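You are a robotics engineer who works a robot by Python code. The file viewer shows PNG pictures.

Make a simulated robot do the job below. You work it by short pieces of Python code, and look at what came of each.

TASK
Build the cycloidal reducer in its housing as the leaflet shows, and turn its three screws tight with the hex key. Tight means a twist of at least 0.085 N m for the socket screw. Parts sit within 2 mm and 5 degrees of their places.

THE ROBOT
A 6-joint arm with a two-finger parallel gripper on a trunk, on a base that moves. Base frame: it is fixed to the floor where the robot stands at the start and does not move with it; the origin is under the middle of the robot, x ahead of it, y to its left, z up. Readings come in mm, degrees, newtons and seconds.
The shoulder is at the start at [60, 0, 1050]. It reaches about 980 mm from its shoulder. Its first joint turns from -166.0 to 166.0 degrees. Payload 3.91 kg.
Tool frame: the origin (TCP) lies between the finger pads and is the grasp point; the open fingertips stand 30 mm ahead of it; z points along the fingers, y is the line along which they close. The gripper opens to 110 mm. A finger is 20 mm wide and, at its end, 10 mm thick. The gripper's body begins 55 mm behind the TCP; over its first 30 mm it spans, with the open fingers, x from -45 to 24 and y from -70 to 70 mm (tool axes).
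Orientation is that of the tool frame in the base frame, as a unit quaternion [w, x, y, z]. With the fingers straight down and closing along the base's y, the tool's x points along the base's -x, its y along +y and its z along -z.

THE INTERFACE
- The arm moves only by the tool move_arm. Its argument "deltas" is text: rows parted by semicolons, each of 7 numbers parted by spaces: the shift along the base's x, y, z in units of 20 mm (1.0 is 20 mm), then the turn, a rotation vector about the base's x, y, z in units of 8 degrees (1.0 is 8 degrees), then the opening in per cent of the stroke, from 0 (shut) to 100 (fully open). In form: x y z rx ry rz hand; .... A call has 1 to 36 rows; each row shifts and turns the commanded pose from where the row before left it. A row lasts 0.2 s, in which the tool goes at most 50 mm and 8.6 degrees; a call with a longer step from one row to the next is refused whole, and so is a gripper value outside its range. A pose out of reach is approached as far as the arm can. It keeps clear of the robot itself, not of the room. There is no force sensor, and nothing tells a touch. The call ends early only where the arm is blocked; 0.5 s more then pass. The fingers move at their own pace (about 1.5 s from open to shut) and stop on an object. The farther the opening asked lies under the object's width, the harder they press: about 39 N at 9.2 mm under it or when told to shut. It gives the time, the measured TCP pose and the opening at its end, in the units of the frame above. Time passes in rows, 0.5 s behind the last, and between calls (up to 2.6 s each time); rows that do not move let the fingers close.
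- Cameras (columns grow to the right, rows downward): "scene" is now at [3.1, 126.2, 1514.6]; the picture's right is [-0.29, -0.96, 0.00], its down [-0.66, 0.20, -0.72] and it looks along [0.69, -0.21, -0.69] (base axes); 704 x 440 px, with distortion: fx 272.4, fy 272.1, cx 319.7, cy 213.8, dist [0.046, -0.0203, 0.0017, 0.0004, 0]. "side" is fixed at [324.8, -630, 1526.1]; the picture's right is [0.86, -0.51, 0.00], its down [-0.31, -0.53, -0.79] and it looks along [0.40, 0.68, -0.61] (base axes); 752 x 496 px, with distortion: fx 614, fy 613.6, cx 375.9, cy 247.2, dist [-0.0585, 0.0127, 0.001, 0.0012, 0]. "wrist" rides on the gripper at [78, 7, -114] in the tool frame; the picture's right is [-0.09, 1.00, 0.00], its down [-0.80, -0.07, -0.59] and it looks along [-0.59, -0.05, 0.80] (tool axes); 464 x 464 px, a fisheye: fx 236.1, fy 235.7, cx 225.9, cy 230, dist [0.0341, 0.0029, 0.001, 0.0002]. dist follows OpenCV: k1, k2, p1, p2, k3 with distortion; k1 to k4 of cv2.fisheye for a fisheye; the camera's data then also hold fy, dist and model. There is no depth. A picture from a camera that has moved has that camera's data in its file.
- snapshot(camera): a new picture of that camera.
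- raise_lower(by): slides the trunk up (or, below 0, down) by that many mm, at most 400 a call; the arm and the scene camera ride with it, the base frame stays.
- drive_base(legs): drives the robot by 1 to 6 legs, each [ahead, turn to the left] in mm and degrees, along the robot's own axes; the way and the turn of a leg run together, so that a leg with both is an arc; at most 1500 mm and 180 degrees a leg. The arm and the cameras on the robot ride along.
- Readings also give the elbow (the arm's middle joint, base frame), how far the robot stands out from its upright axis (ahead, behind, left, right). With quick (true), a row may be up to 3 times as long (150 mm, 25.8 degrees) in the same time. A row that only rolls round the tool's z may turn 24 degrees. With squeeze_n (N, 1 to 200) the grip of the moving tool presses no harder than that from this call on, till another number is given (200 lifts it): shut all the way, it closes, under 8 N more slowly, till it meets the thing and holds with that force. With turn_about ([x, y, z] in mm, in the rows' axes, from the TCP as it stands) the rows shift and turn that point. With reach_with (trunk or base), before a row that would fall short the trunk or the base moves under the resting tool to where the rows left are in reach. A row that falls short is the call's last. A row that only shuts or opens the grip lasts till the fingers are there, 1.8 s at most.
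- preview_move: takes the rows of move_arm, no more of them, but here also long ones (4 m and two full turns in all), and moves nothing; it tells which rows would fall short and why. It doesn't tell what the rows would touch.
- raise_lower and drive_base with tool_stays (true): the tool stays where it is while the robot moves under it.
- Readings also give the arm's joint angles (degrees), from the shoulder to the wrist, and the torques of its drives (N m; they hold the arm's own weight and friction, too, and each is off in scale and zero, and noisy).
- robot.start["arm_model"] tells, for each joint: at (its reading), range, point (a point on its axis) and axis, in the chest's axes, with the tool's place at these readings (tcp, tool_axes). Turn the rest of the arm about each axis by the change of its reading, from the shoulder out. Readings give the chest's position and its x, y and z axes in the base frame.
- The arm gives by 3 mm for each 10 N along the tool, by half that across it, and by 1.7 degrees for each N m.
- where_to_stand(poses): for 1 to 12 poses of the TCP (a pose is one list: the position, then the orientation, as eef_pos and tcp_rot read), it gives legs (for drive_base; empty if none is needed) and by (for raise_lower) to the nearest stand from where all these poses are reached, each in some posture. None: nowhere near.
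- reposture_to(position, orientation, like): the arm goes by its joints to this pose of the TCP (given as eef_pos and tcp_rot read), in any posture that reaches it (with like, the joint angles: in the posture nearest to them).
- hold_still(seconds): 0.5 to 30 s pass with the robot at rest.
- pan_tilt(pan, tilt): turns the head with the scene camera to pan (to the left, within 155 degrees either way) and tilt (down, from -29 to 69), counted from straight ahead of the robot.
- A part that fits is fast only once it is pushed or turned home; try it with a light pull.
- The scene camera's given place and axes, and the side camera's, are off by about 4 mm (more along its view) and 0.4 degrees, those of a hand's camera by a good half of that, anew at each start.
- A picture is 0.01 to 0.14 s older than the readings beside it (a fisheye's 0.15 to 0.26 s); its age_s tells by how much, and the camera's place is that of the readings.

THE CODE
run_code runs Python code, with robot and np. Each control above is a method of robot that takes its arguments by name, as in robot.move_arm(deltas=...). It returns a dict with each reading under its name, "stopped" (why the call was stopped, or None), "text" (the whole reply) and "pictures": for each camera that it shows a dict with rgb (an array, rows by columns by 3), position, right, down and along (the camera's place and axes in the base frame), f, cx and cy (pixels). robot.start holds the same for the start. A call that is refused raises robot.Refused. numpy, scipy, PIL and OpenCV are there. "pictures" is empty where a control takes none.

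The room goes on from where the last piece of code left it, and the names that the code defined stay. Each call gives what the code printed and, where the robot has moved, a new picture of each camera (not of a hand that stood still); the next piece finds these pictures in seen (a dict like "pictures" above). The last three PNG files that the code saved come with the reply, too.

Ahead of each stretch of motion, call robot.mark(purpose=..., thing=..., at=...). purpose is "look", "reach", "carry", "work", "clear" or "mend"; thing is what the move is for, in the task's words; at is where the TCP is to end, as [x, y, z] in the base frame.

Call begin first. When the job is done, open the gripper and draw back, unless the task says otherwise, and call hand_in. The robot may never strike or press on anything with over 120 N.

Request:
begin()

```text
The code runs in /workdir/runs/start0.
time_s: 0.0
eef_pos: [344.6, -256.6, 1173.0]
tcp_rot: [0.0, 0.0, 1.0, 0.0]
gripper_width: 110.1
joint angles: [41.9, -2.8, 0.0, 110.0, 0.0, 72.8, -41.9]
joint torques: [0.02, -9.32, -0.24, -8.18, -0.02, 0.04, 0.05]
elbow: [73.9, -14.9, 1450.6]
trunk travel left (down, up): [-475.0, 135.0]
robot x, y, heading: [-2.0, 0.6, 0.0]
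stands out: [400.0, 260.0, 263.0, 326.0]
chest position: [0.1, 0.3, 1050.1]
chest axes: [[1.0, 0.0001, 0.0], [-0.0001, 1.0, 0.0], [0.0, 0.0, 1.0]]
head pan, tilt: [-16.6, 43.9]
at 0 s; pictures: scene, wrist, side
```

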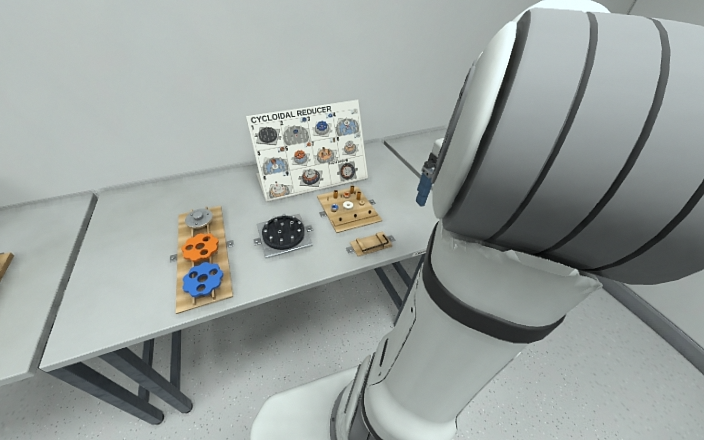

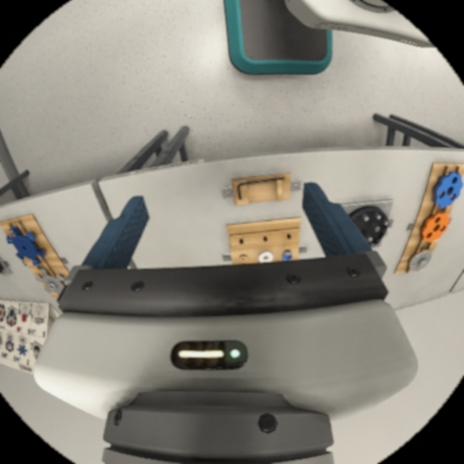

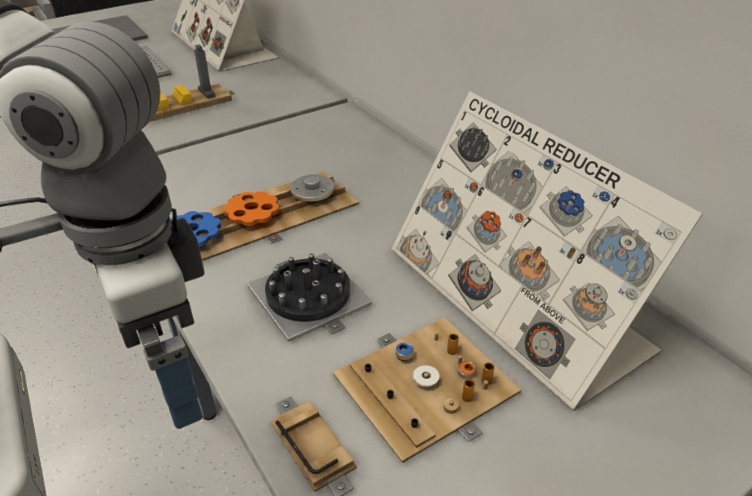

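```python
import os, json
from PIL import Image
s=robot.start
for k,v in s.items():
    if k!='pictures': print(k, ':', v)
for c,p in s['pictures'].items():
    print(c,{k:(v.shape if k=='rgb' else v) for k,v in p.items()})
print(os.listdir('.'))
def crop(p,box,sc,name):
    im=Image.fromarray(p['rgb']).crop(box)
    im=im.resize((int(im.width*sc),int(im.height*sc)),Image.LANCZOS); im.save(name)
crop(s['pictures']['side'],(380,80,720,420),4,'a.png')
crop(s['pictures']['side'],(240,230,540,496),4,'b.png')
crop(s['pictures']['scene'],(150,90,420,330),5,'c.png')
print([m for m in dir(robot) if not m.startswith('_')])
```

```text
stopped : None
text : time_s: 0.0
eef_pos: [344.6, -256.6, 1173.0]
tcp_rot: [0.0, 0.0, 1.0, 0.0]
gripper_width: 110.1
joint angles: [41.9, -2.8, 0.0, 110.0, 0.0, 72.8, -41.9]
joint torques: [0.02, -9.32, -0.24, -8.18, -0.02, 0.04, 0.05]
elbow: [73.9, -14.9, 1450.6]
trunk travel left (down, up): [-475.0, 135.0]
robot x, y, heading: [-2.0, 0.6, 0.0]
stands out: [400.0, 260.0, 263.0, 326.0]
chest position: [0.1, 0.3, 1050.1]
chest axes: [[1.0, 0.0001, 0.0], [-0.0001, 1.0, 0.0], [0.0, 0.0, 1.0]]
head pan, tilt: [-16.6, 43.9]
time_s : 0.0
eef_pos : [344.6, -256.6, 1173.0]
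tcp_rot : [0.0, 0.0, 1.0, 0.0]
gripper_width : 110.1
joint angles : [41.9, -2.8, 0.0, 110.0, 0.0, 72.8, -41.9]
joint torques : [0.02, -9.32, -0.24, -8.18, -0.02, 0.04, 0.05]
elbow : [73.9, -14.9, 1450.6]
trunk travel left (down, up) : [-475.0, 135.0]
robot x, y, heading : [-2.0, 0.6, 0.0]
stands out : [400.0, 260.0, 263.0, 326.0]
chest position : [0.1, 0.3, 1050.1]
chest axes : [[1.0, 0.0001, 0.0], [-0.0001, 1.0, 0.0], [0.0, 0.0, 1.0]]
head pan, tilt : [-16.6, 43.9]
arm_model : {'at': [41.93, -2.8, 0.0, 109.99, 0.0, 72.8, -41.93], 'range': [[-164.0, 164.0], [-84.0, 118.0], [0.0, 0.0], [2.0, 147.0], [-164.0, 164.0], [-115.0, 115.0], [-172.0, 172.0]], 'point': [[60.0, 0.0, -159.8], [60.0, 0.0, 0.2], [55.6, 3.9, 120.0], [73.5, -12.2, 401.5], [166.0, -95.2, 402.6], [344.8, -255.9, 328.2], [344.8, -255.9, 258.2]], 'axis': [[0.0, 0.0, -1.0], [0.6683, 0.7439, 0.0], [0.0, 0.0, 0.0], [0.6683, 0.7439, 0.0], [0.7107, -0.6384, -0.2957], [0.6682, 0.7439, 0.0], [0.0, -0.0001, -1.0]], 'slides': [False, False, False, False, False, False, False], 'tcp': [344.8, -255.9, 123.2], 'tool_axes': [[-1.0, 0.0, 0.0], [0.0, 1.0, -0.0001], [0.0, -0.0001, -1.0]]}
scene {'position': array([   3.1,  126.2, 1514.6]), 'right': array([-0.2859, -0.9583,  0.    ]), 'down': array([-0.6643,  0.1982, -0.7207]), 'along': array([ 0.6906, -0.206 , -0.6933]), 'f': 272.4, 'cx': 319.7, 'cy': 213.8, 'fy': 272.1, 'dist': array([ 0.046 , -0.0203,  0.0017,  0.0004,  0.    ]), 'model': 'radial', 'age_s': 0.11, 'rgb': (440, 704, 3)}
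wrist {'position': array([ 267.2, -250.2, 1286.4]), 'right': array([8.89e-02, 9.96e-01, 5.00e-04]), 'down': array([ 0.8013, -0.0718,  0.5939]), 'along': array([ 0.5916, -0.0524, -0.8045]), 'f': 236.1, 'cx': 225.9, 'cy': 230.0, 'fy': 235.7, 'dist': array([0.0341, 0.0029, 0.001 , 0.0002]), 'model': 'fisheye', 'age_s': 0.197, 'rgb': (464, 464, 3)}
side {'position': array([ 324.8, -630. , 1526.1]), 'right': array([ 0.8597, -0.5108,  0.    ]), 'down': array([-0.3131, -0.5269, -0.7902]), 'along': array([ 0.4036,  0.6793, -0.6129]), 'f': 614.0, 'cx': 375.9, 'cy': 247.2, 'fy': 613.6, 'dist': array([-0.0585,  0.0127,  0.001 ,  0.0012,  0.    ]), 'model': 'radial', 'age_s': 0.119, 'rgb': (496, 752, 3)}
['now.json', '.link', '.new', '.mark', '.shown', 'printed.txt', 'pics']
['Refused', 'start']
at 0 s; pictures: a.png, b.png, c.png
```

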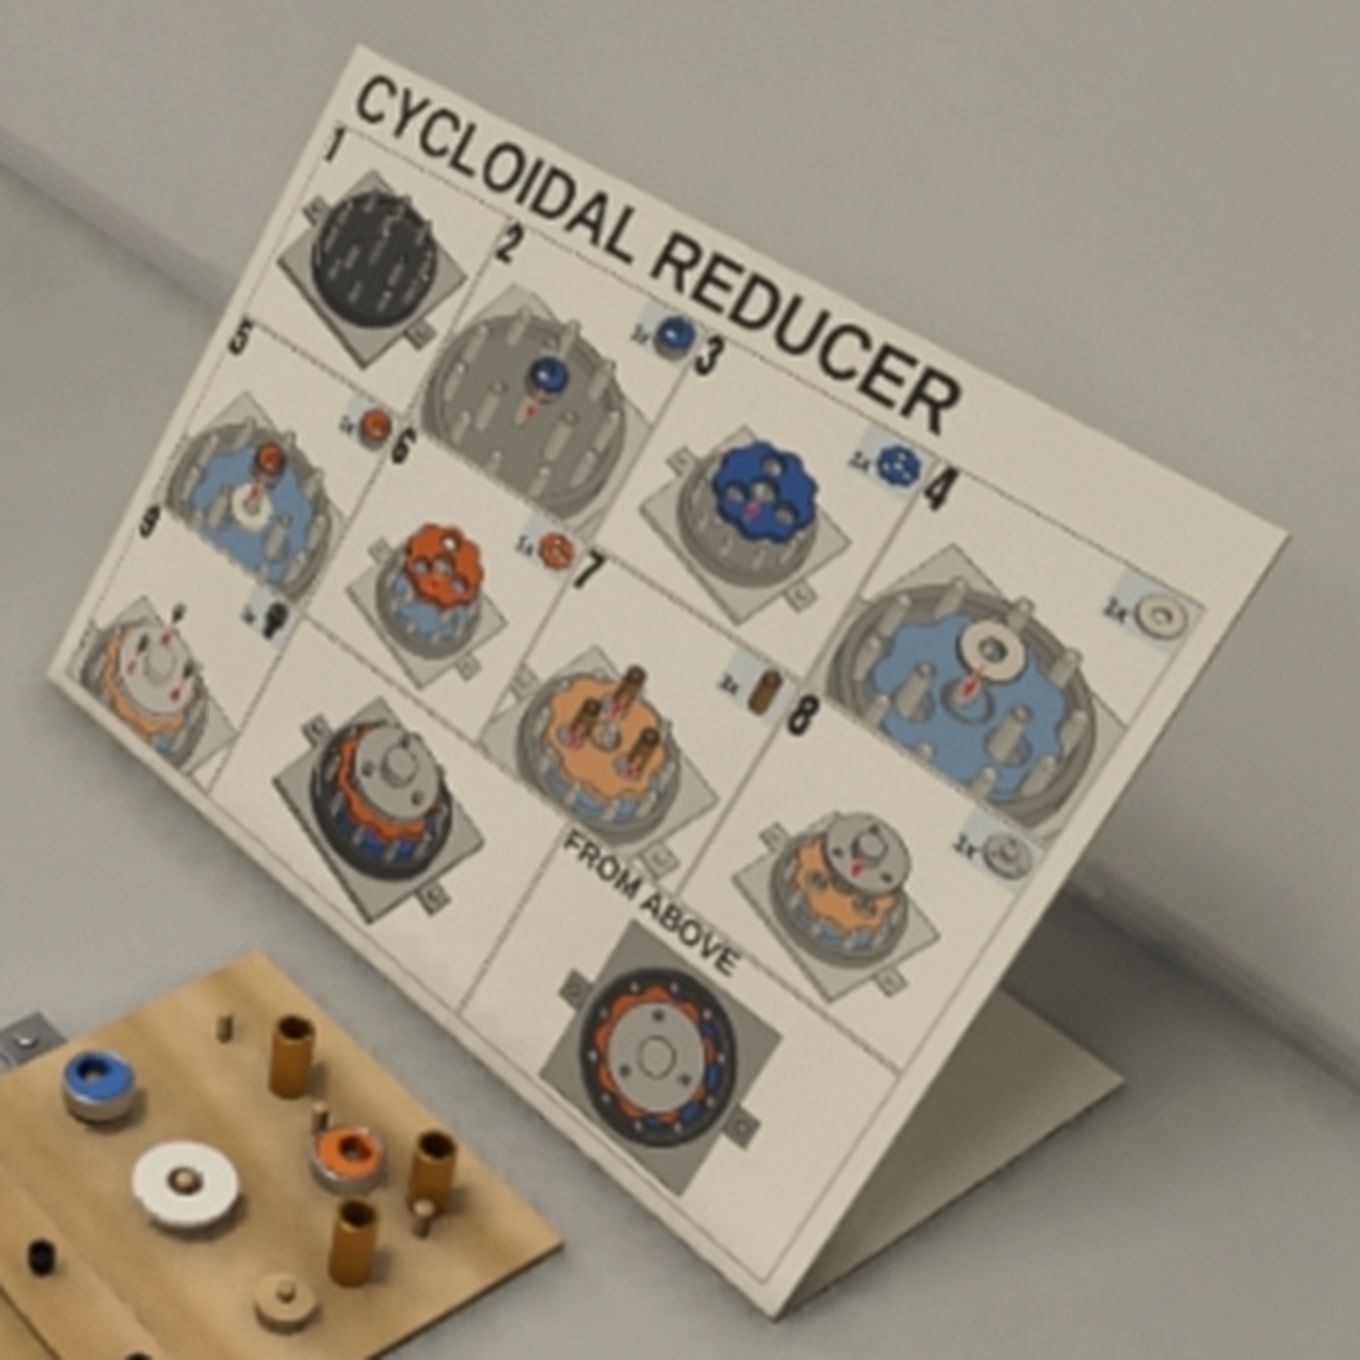

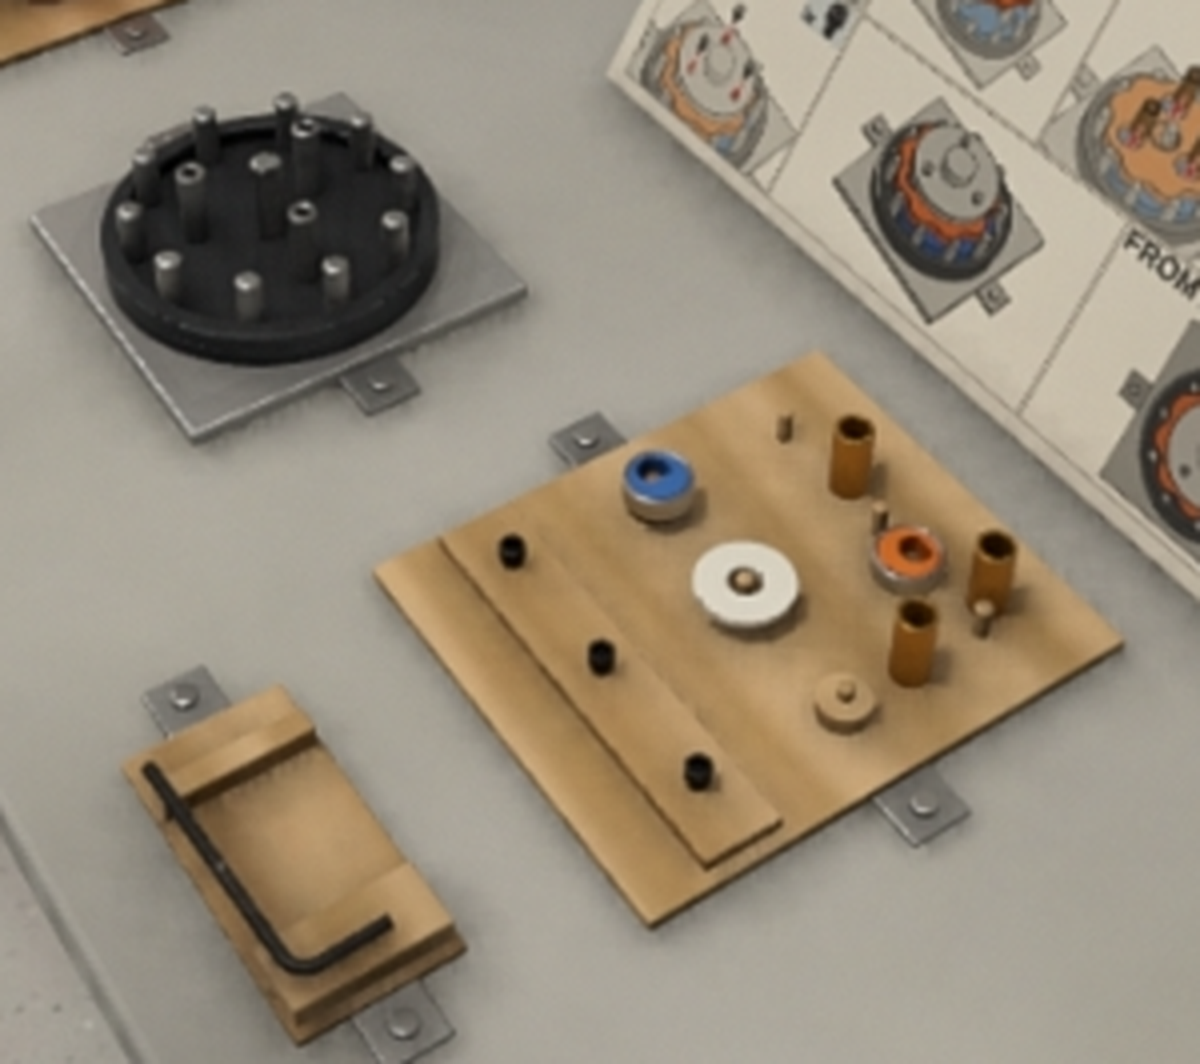

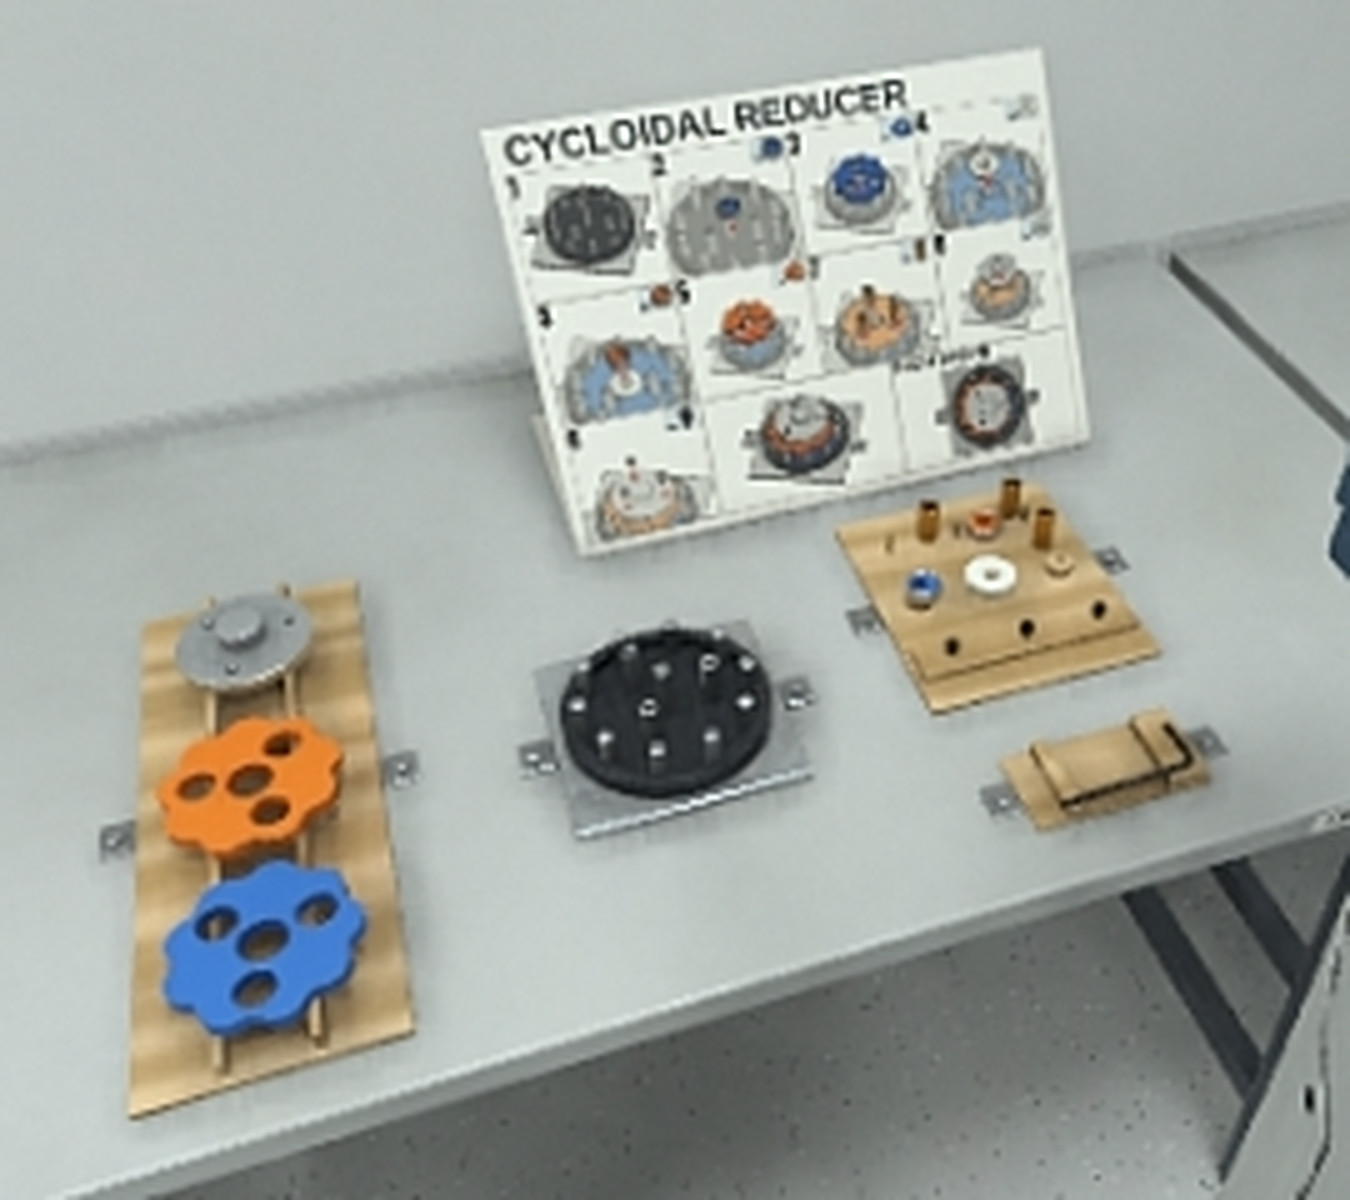

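```python
import cv2
from scipy.spatial.transform import Rotation as Rot
from scipy.optimize import least_squares
from PIL import ImageDraw
def camR(p): 
    R=np.array([p['right'],p['down'],p['along']],float)
    U,_,Vt=np.linalg.svd(R); return U@Vt
def proj(p,X):
    X=np.atleast_2d(np.array(X,float))
    Y=(X-p['position'])@camR(p).T
    d=p['dist']
    if p['model']=='fisheye':
        r=np.hypot(Y[:,0],Y[:,1]); th=np.arctan2(r,Y[:,2])
        td=th*(1+d[0]*th**2+d[1]*th**4+d[2]*th**6+d[3]*th**8)
        s=td/np.maximum(r,1e-9); x=Y[:,0]*s; y=Y[:,1]*s
    else:
        a=Y[:,0]/Y[:,2]; b=Y[:,1]/Y[:,2]; r2=a*a+b*b
        k=1+d[0]*r2+d[1]*r2**2+d[4]*r2**3
        x=a*k+2*d[2]*a*b+d[3]*(r2+2*a*a); y=b*k+d[2]*(r2+2*b*b)+2*d[3]*a*b
    return np.stack([p['f']*x+p['cx'],p['fy']*y+p['cy']],1)
def ray(p,uv):
    uv=np.atleast_2d(np.array(uv,float)); d=p['dist']
    x=(uv[:,0]-p['cx'])/p['f']; y=(uv[:,1]-p['cy'])/p['fy']
    if p['model']=='fisheye':
        td=np.hypot(x,y); th=td.copy()
        for i in range(20): th=td/(1+d[0]*th**2+d[1]*th**4+d[2]*th**6+d[3]*th**8)
        s=np.sin(th)/np.maximum(td,1e-9); v=np.stack([x*s,y*s,np.cos(th)],1)
    else:
        a,b=x.copy(),y.copy()
        for i in range(30):
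            r2=a*a+b*b; k=1+d[0]*r2+d[1]*r2**2+d[4]*r2**3
            a=(x-(2*d[2]*a*b+d[3]*(r2+2*a*a)))/k; b=(y-(d[2]*(r2+2*b*b)+2*d[3]*a*b))/k
        v=np.stack([a,b,np.ones_like(a)],1); v/=np.linalg.norm(v,axis=1)[:,None]
    return v@camR(p)
def onz(p,uv,z):
    v=ray(p,uv); t=(z-p['position'][2])/v[:,2]; return p['position']+v*t[:,None]
def tri(obs):
    A=np.zeros((3,3)); b=np.zeros(3)
    for p,uv in obs:
        v=ray(p,uv)[0]; M=np.eye(3)-np.outer(v,v); A+=M; b+=M@p['position']
    X=np.linalg.solve(A,b)
    return X,[np.round(proj(p,X)[0]-uv,2) for p,uv in obs]
def ortho(p,c,half,z,res=0.25,name=None,grid=10):
    # top view: up = +x, left = +y
    n=int(2*half/res); i=np.arange(n)
    xs=c[0]+half-(i+.5)*res; ys=c[1]+half-(i+.5)*res
    X,Y=np.meshgrid(xs,ys,indexing='ij')
    uv=proj(p,np.stack([X.ravel(),Y.ravel(),np.full(X.size,z)],1)).reshape(n,n,2).astype(np.float32)
    im=cv2.remap(p['rgb'],uv[...,0],uv[...,1],cv2.INTER_CUBIC)
    if name: Image.fromarray(im).save(name)
    return im
np.set_printoptions(precision=2,suppress=True,linewidth=160)
S0=s['pictures']
sd,sc,wr=S0['side'],S0['scene'],S0['wrist']
def B(u,v): return (240+(u+.5)/4-.5,230+(v+.5)/4-.5)
def Cc(u,v): return (150+(u+.5)/5-.5,90+(v+.5)/5-.5)
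def A_(u,v): return (380+(u+.5)/4-.5,80+(v+.5)/4-.5)
pts={'board_nl':(B(375,571),Cc(932,709)),'board_nr':(B(652,922),Cc(1163,651)),'board_fl':(B(818,351),Cc(835,531)),
'plate_nl':(B(31,217),Cc(577,832)),'plate_nr':(B(195,432),Cc(811,771)),'shaft':(B(264,163),Cc(661,670)),
'washer':(B(745,579),Cc(991,573)),'scr1':(B(512,546),Cc(953,643)),'scr2':(B(601,652),Cc(1027,624)),'scr3':(B(698,767),Cc(1099,604)),
'leaf_tl':(A_(358,43),Cc(480,129)),'leaf_tr':(A_(1288,532),Cc(1043,47)),'leaf_br':(A_(775,1318),Cc(1091,444)),'leaf_bl':(A_(47,678),Cc(581,555)),
'keyend':(B(149,768),Cc(1063,806))}
P={}
for k,(a,b) in pts.items():
    X,e=tri([(sd,a),(sc,b)]); P[k]=X; print(k,X,e)
# rectify leaflet
o=P['leaf_tl']; ex=P['leaf_tr']-o; ey=P['leaf_bl']-o
W,H=1500,int(1500*np.linalg.norm(ey)/np.linalg.norm(ex))
u,v=np.meshgrid(np.linspace(0,1,W),np.linspace(0,1,H))
X=o+u[...,None]*ex+v[...,None]*ey
uv=proj(sd,X.reshape(-1,3)).reshape(H,W,2).astype(np.float32)
Image.fromarray(cv2.remap(sd['rgb'],uv[...,0],uv[...,1],cv2.INTER_CUBIC)).save('a.png')
crop(sd,(150,150,400,350),5,'b.png')
crop(wr,(200,140,464,300),5,'c.png')
print(open('now.json').read()[:600]); print(os.listdir('pics'))
```

```text
board_nl [569.75 -99.15 849.24] [array([ 0.13, -0.22]), array([0.06, 0.09])]
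board_nr [ 577.51 -269.39  848.21] [array([-0.17,  0.3 ]), array([-0.07, -0.1 ])]
board_fl [769.67 -89.   846.84] [array([-0.64,  1.36]), array([-0.29, -0.55])]
plate_nl [533.17 139.64 853.28] [array([ 0.06, -0.11]), array([0.04, 0.06])]
plate_nr [540.57  -7.71 852.22] [array([-0.29,  0.49]), array([-0.14, -0.23])]
shaft [610.16  70.18 898.18] [array([-0.32,  0.64]), array([-0.18, -0.32])]
washer [ 673.58 -178.71  861.49] [array([-0.24,  0.48]), array([-0.11, -0.18])]
scr1 [ 609.9  -126.9   865.48] [array([-0.14,  0.26]), array([-0.07, -0.1 ])]
scr2 [ 612.83 -182.02  864.95] [array([ 0.  , -0.01]), array([0., 0.])]
scr3 [ 615.87 -237.33  865.28] [array([ 0.31, -0.59]), array([0.14, 0.2 ])]
leaf_tl [ 941.69  109.55 1112.35] [array([-0.42,  1.46]), array([-0.28, -0.74])]
leaf_tr [ 968.96 -313.27 1110.28] [array([-0.67,  1.64]), array([-0.15, -0.57])]
leaf_br [ 818.41 -321.9   844.38] [array([-0.67,  1.46]), array([-0.26, -0.46])]
leaf_bl [790.37  99.77 850.13] [array([-0.1 ,  0.23]), array([-0.06, -0.11])]
keyend [ 462.98 -145.07  860.85] [array([-0.11,  0.17]), array([-0.05, -0.07])]
{"scene": "pics/001_scene", "wrist": "pics/001_wrist", "side": "pics/001_side"}
['001_scene.png', '000_scene.png', '000_wrist.json', '000_scene.json', '001_wrist.json', '001_side.png', '001_side.json', '001_wrist.png', '000_wrist.png', '000_side.json', '001_scene.json', '000_side.png']
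at 0 s; pictures: a.png, b.png, c.png
```

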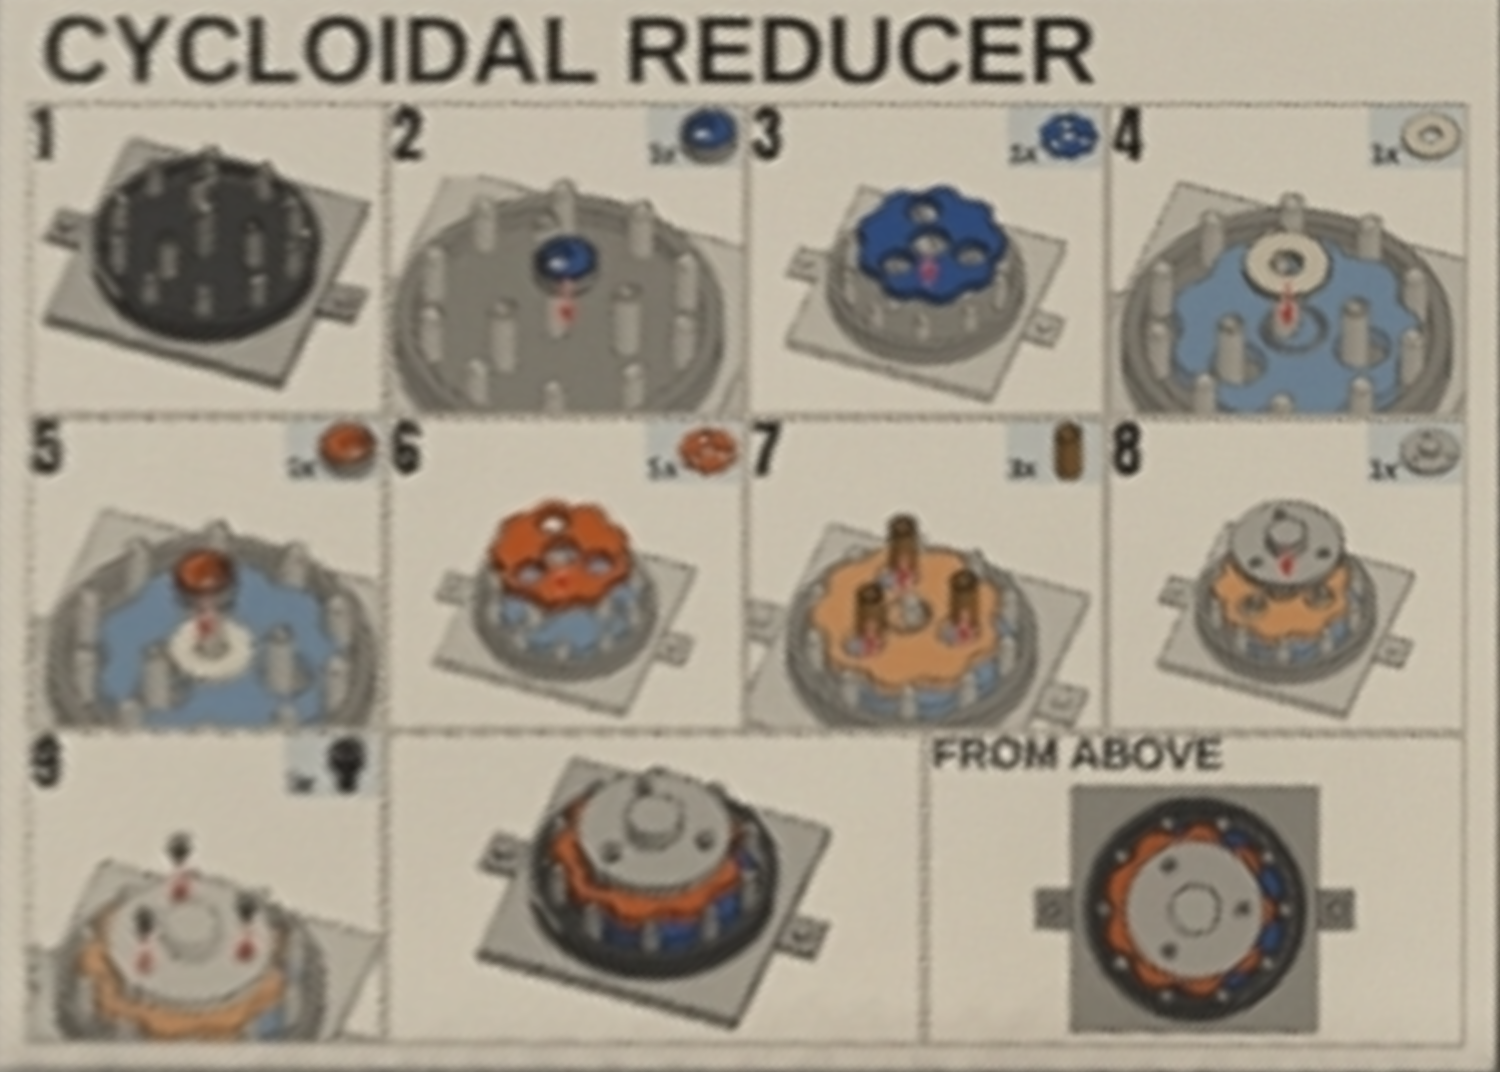

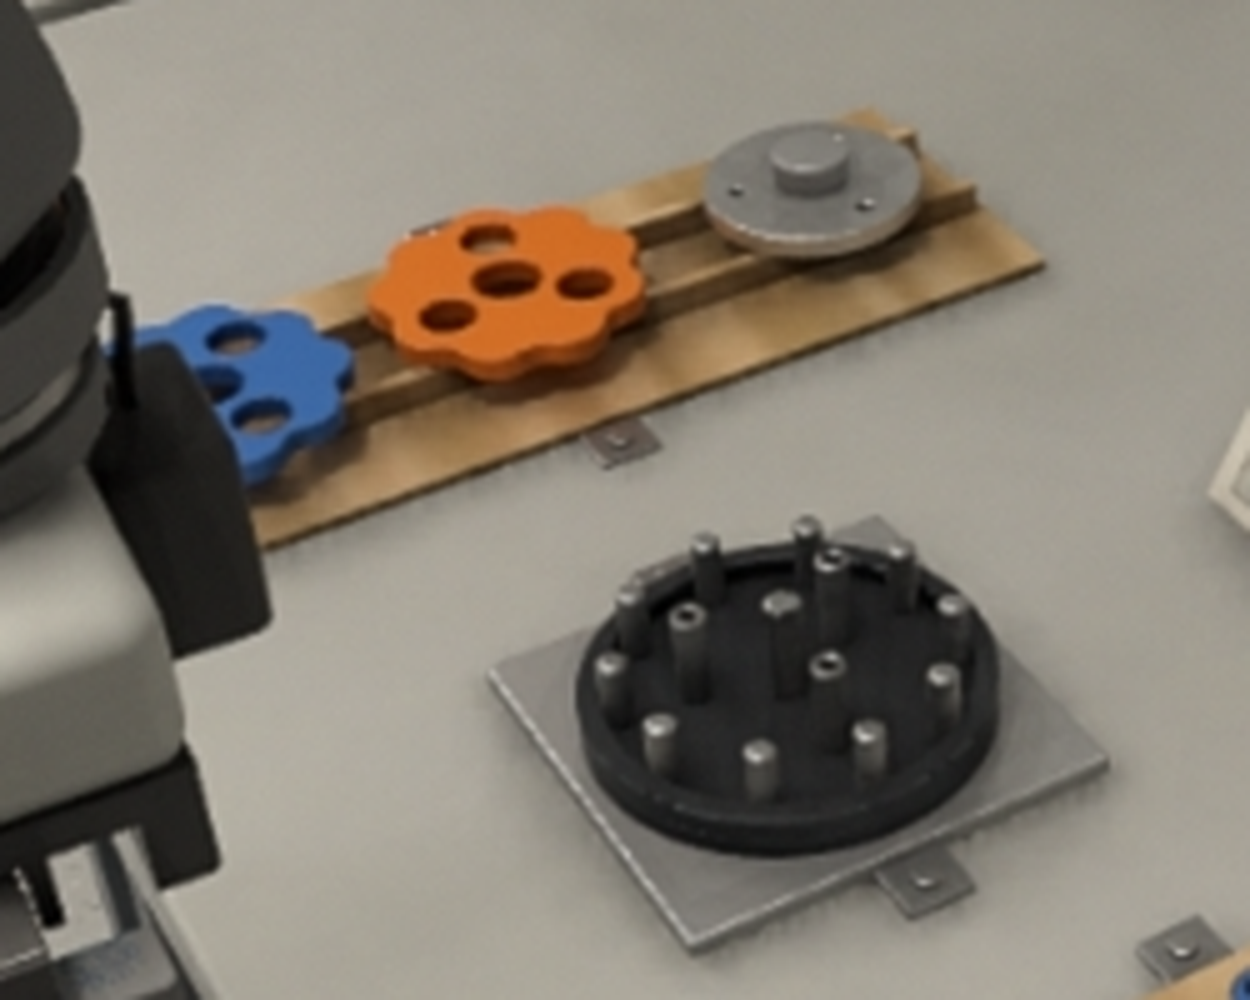

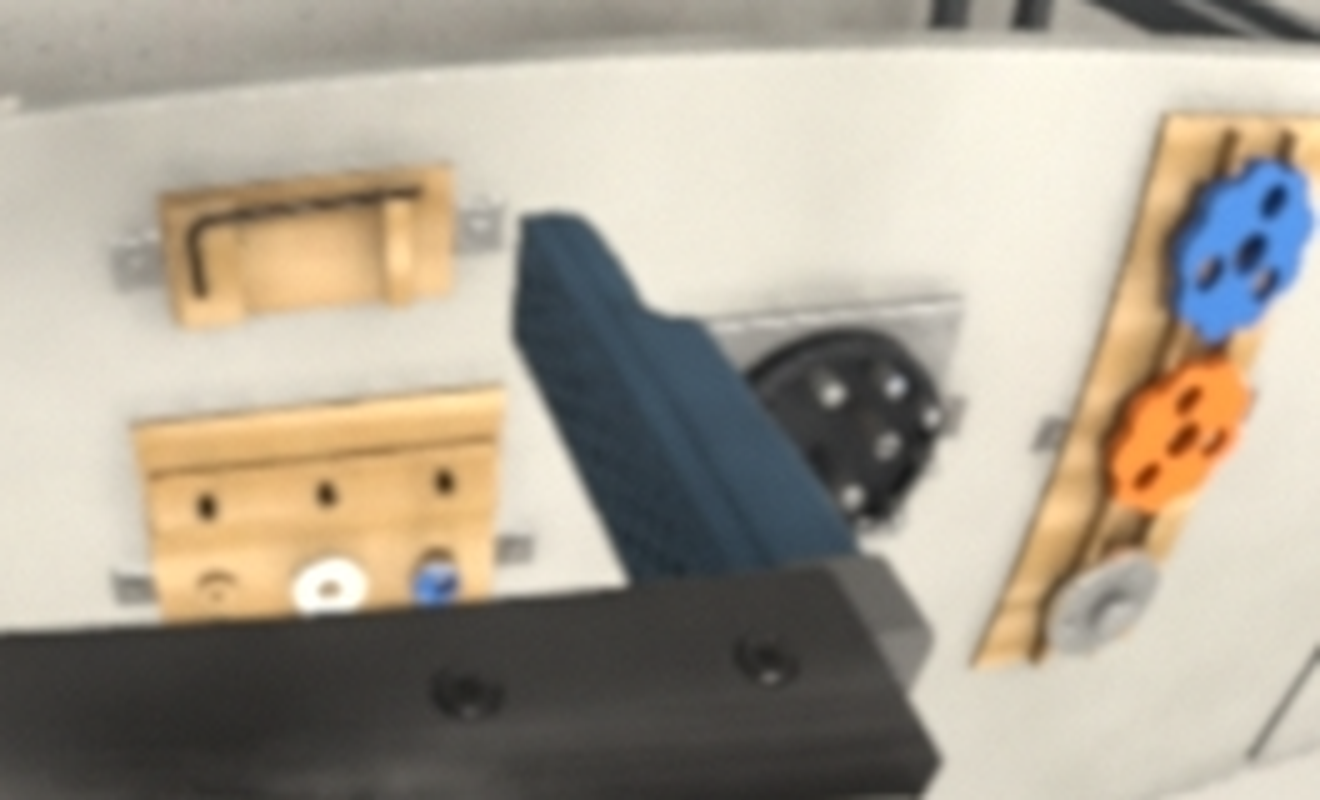

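```python
def B2(u,v): return (150+(u+.5)/5-.5,150+(v+.5)/5-.5)
pts={'cover':(B2(808,152),Cc(238,627)),'odisc':(B2(507,278),Cc(251,778)),'bdisc':(B2(209,381),Cc(263,939)),
'becc':(B(659,474),Cc(922,583)),'oecc':(B(909,553),Cc(984,518)),'bush1':(B(853,429),Cc(929,505)),'bush2':(B(996,544),Cc(1011,483)),'bush3':(B(917,612),Cc(1045,513)),
'pinA':(B(190,174),Cc(648,708)),'pinB':(B(302,211),Cc(708,663)),'keyshort':(B(388,921),Cc(1167,727)),'keybend':(B(297,968),Cc(1187,762))}
for k,(a,b) in pts.items():
    X,e=tri([(sd,a),(sc,b)]); P[k]=X; print(k,X,e)
print(onz(sc,[(38,370),(175,330),(420,254)],845))
print(robot.where_to_stand(poses=[[*P[k][:2],900,0,0,1,0] for k in ['cover','bush2','keyend','shaft','bdisc']]))
a=ortho(sd,(610,70),90,896,0.2); b=ortho(sd,(680,-180),120,862,0.25)
Image.fromarray(a).save('a.png');Image.fromarray(b).save('b.png')
ortho(sd,(640,320),200,872,0.4,'c.png');
```

```text
cover [744.08 328.53 885.77] [array([-0.55,  1.38]), array([-0.44, -0.8 ])]
odisc [613.15 320.06 877.27] [array([-0.37,  0.79]), array([-0.28, -0.48])]
bdisc [494.17 311.79 877.71] [array([-0.6 ,  1.09]), array([-0.42, -0.72])]
becc [ 671.94 -125.74  866.83] [array([-0.19,  0.38]), array([-0.09, -0.15])]
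oecc [ 732.57 -196.52  860.01] [array([ 0.25, -0.51]), array([0.11, 0.19])]
bush1 [ 737.41 -153.11  880.1 ] [array([-0.09,  0.19]), array([-0.04, -0.07])]
bush2 [ 747.92 -221.73  878.03] [array([-0.3 ,  0.63]), array([-0.12, -0.22])]
bush3 [ 705.95 -231.98  879.01] [array([-0.2 ,  0.41]), array([-0.08, -0.14])]
pinA [583.77  83.59 894.35] [array([-0.27,  0.51]), array([-0.15, -0.26])]
pinB [611.75  40.08 894.43] [array([-0.41,  0.81]), array([-0.22, -0.38])]
keyshort [ 503.63 -234.11  860.34] [array([-0.09,  0.15]), array([-0.04, -0.05])]
keybend [ 473.24 -233.52  859.55] [array([ 0.28, -0.44]), array([0.13, 0.16])]
[[ 375.41  658.58  845.  ]
 [ 380.96  380.16  845.  ]
 [ 412.93 -315.73  845.  ]]
{'stopped': None, 'text': 'legs: [[0.0, 26.6], [167.7, 0.0], [0.0, -26.6]]\nby: 0.0', 'legs': [[0.0, 26.6], [167.7, 0.0], [0.0, -26.6]], 'by': 0.0, 'pictures': {}}
at 0 s; pictures: scene, wrist, side, a.png, b.png, c.png
```

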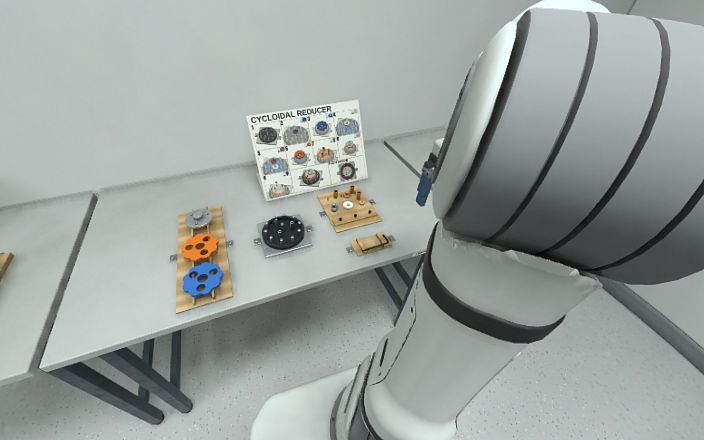

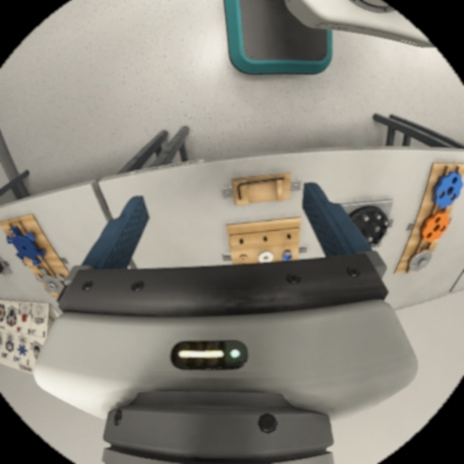

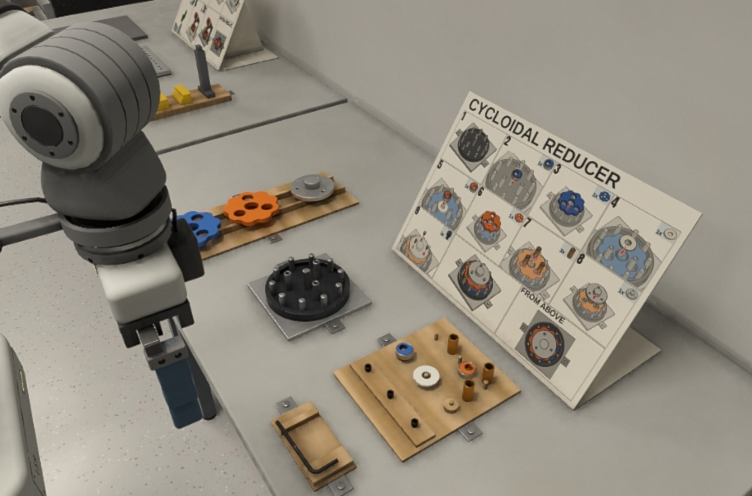

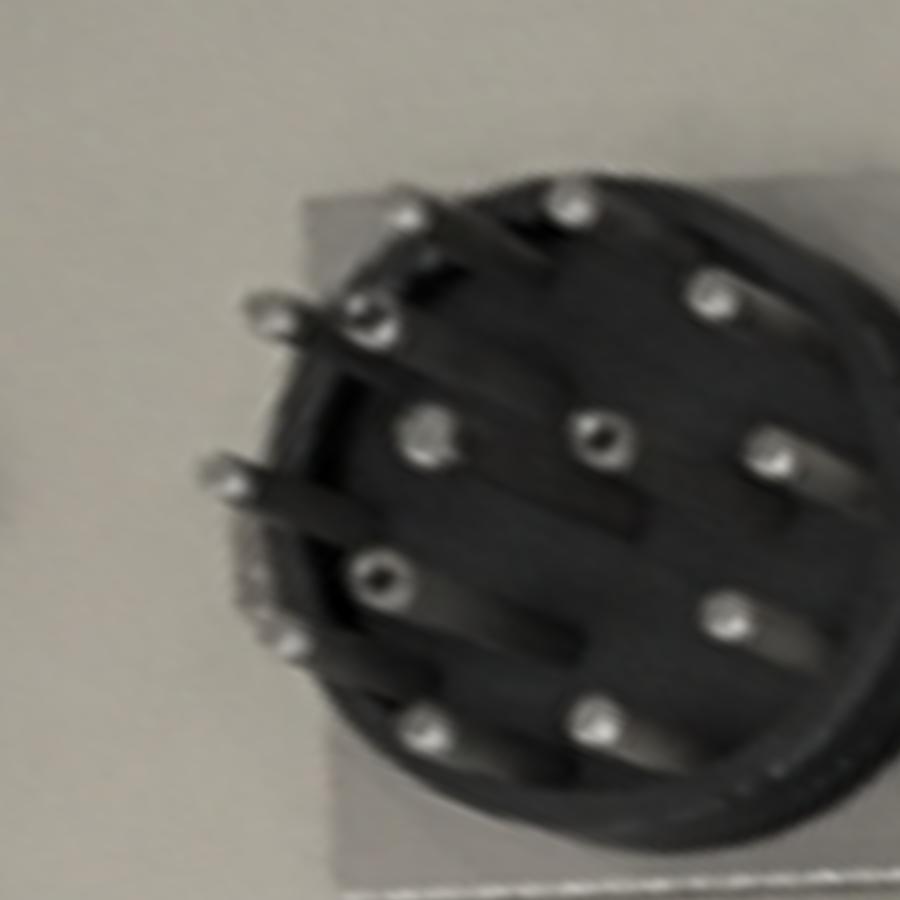

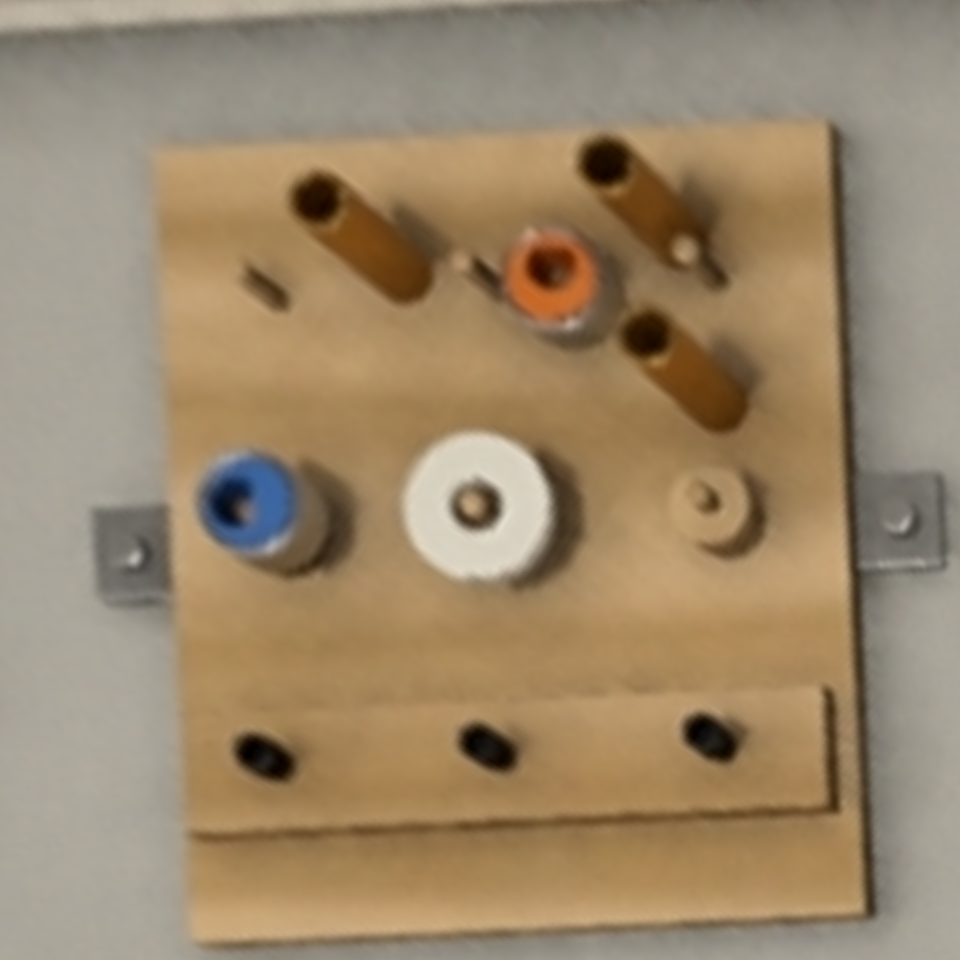

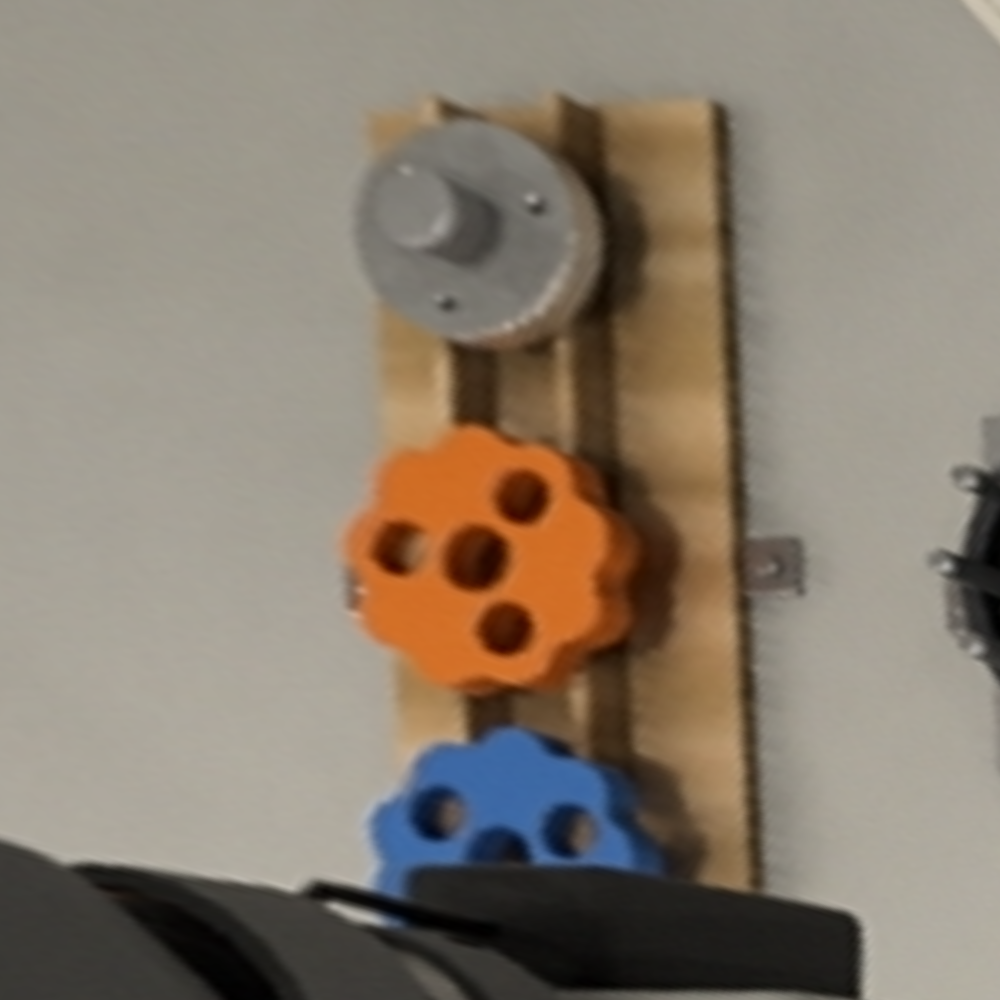

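```python
for z in (0,150,300): print(z,onz(wr,[(232,68),(332,66),(228,2),(290,15),(430,42)],z).round(0).tolist())
print('legs',onz(sc,[(160,420),(188,408),(400,300)],0).round(0).tolist())
print('legs w',onz(wr,[(166,133),(187,129),(376,117),(392,118)],0).round(0).tolist())
for z in (150,300): print('base',onz(sc,[(252,425),(275,395),(355,368)],z).round(0).tolist())
crop(wr,(100,0,464,200),3.5,'a.png')
crop(sd,(280,245,340,305),18,'b.png')
crop(sd,(385,325,505,425),10,'c.png')
```

```text
0 [[218.0, -215.0, 0.0], [206.0, 309.0, 0.0], [-129.0, -204.0, 0.0], [-54.0, 92.0, 0.0], [-45.0, 978.0, 0.0]]
150 [[224.0, -219.0, 150.0], [213.0, 244.0, 150.0], [-83.0, -210.0, 150.0], [-17.0, 52.0, 150.0], [-8.0, 834.0, 150.0]]
300 [[230.0, -223.0, 300.0], [220.0, 179.0, 300.0], [-37.0, -215.0, 300.0], [21.0, 12.0, 300.0], [28.0, 691.0, 300.0]]
legs [[454.0, 729.0, 0.0], [464.0, 614.0, 0.0], [660.0, -572.0, 0.0]]
legs w [[523.0, -603.0, 0.0], [517.0, -483.0, 0.0], [473.0, 612.0, 0.0], [469.0, 732.0, 0.0]]
base [[286.0, 321.0, 150.0], [358.0, 218.0, 150.0], [356.0, -145.0, 150.0]]
base [[255.0, 300.0, 300.0], [319.0, 208.0, 300.0], [318.0, -115.0, 300.0]]
at 0 s; pictures: a.png, b.png, c.png
```

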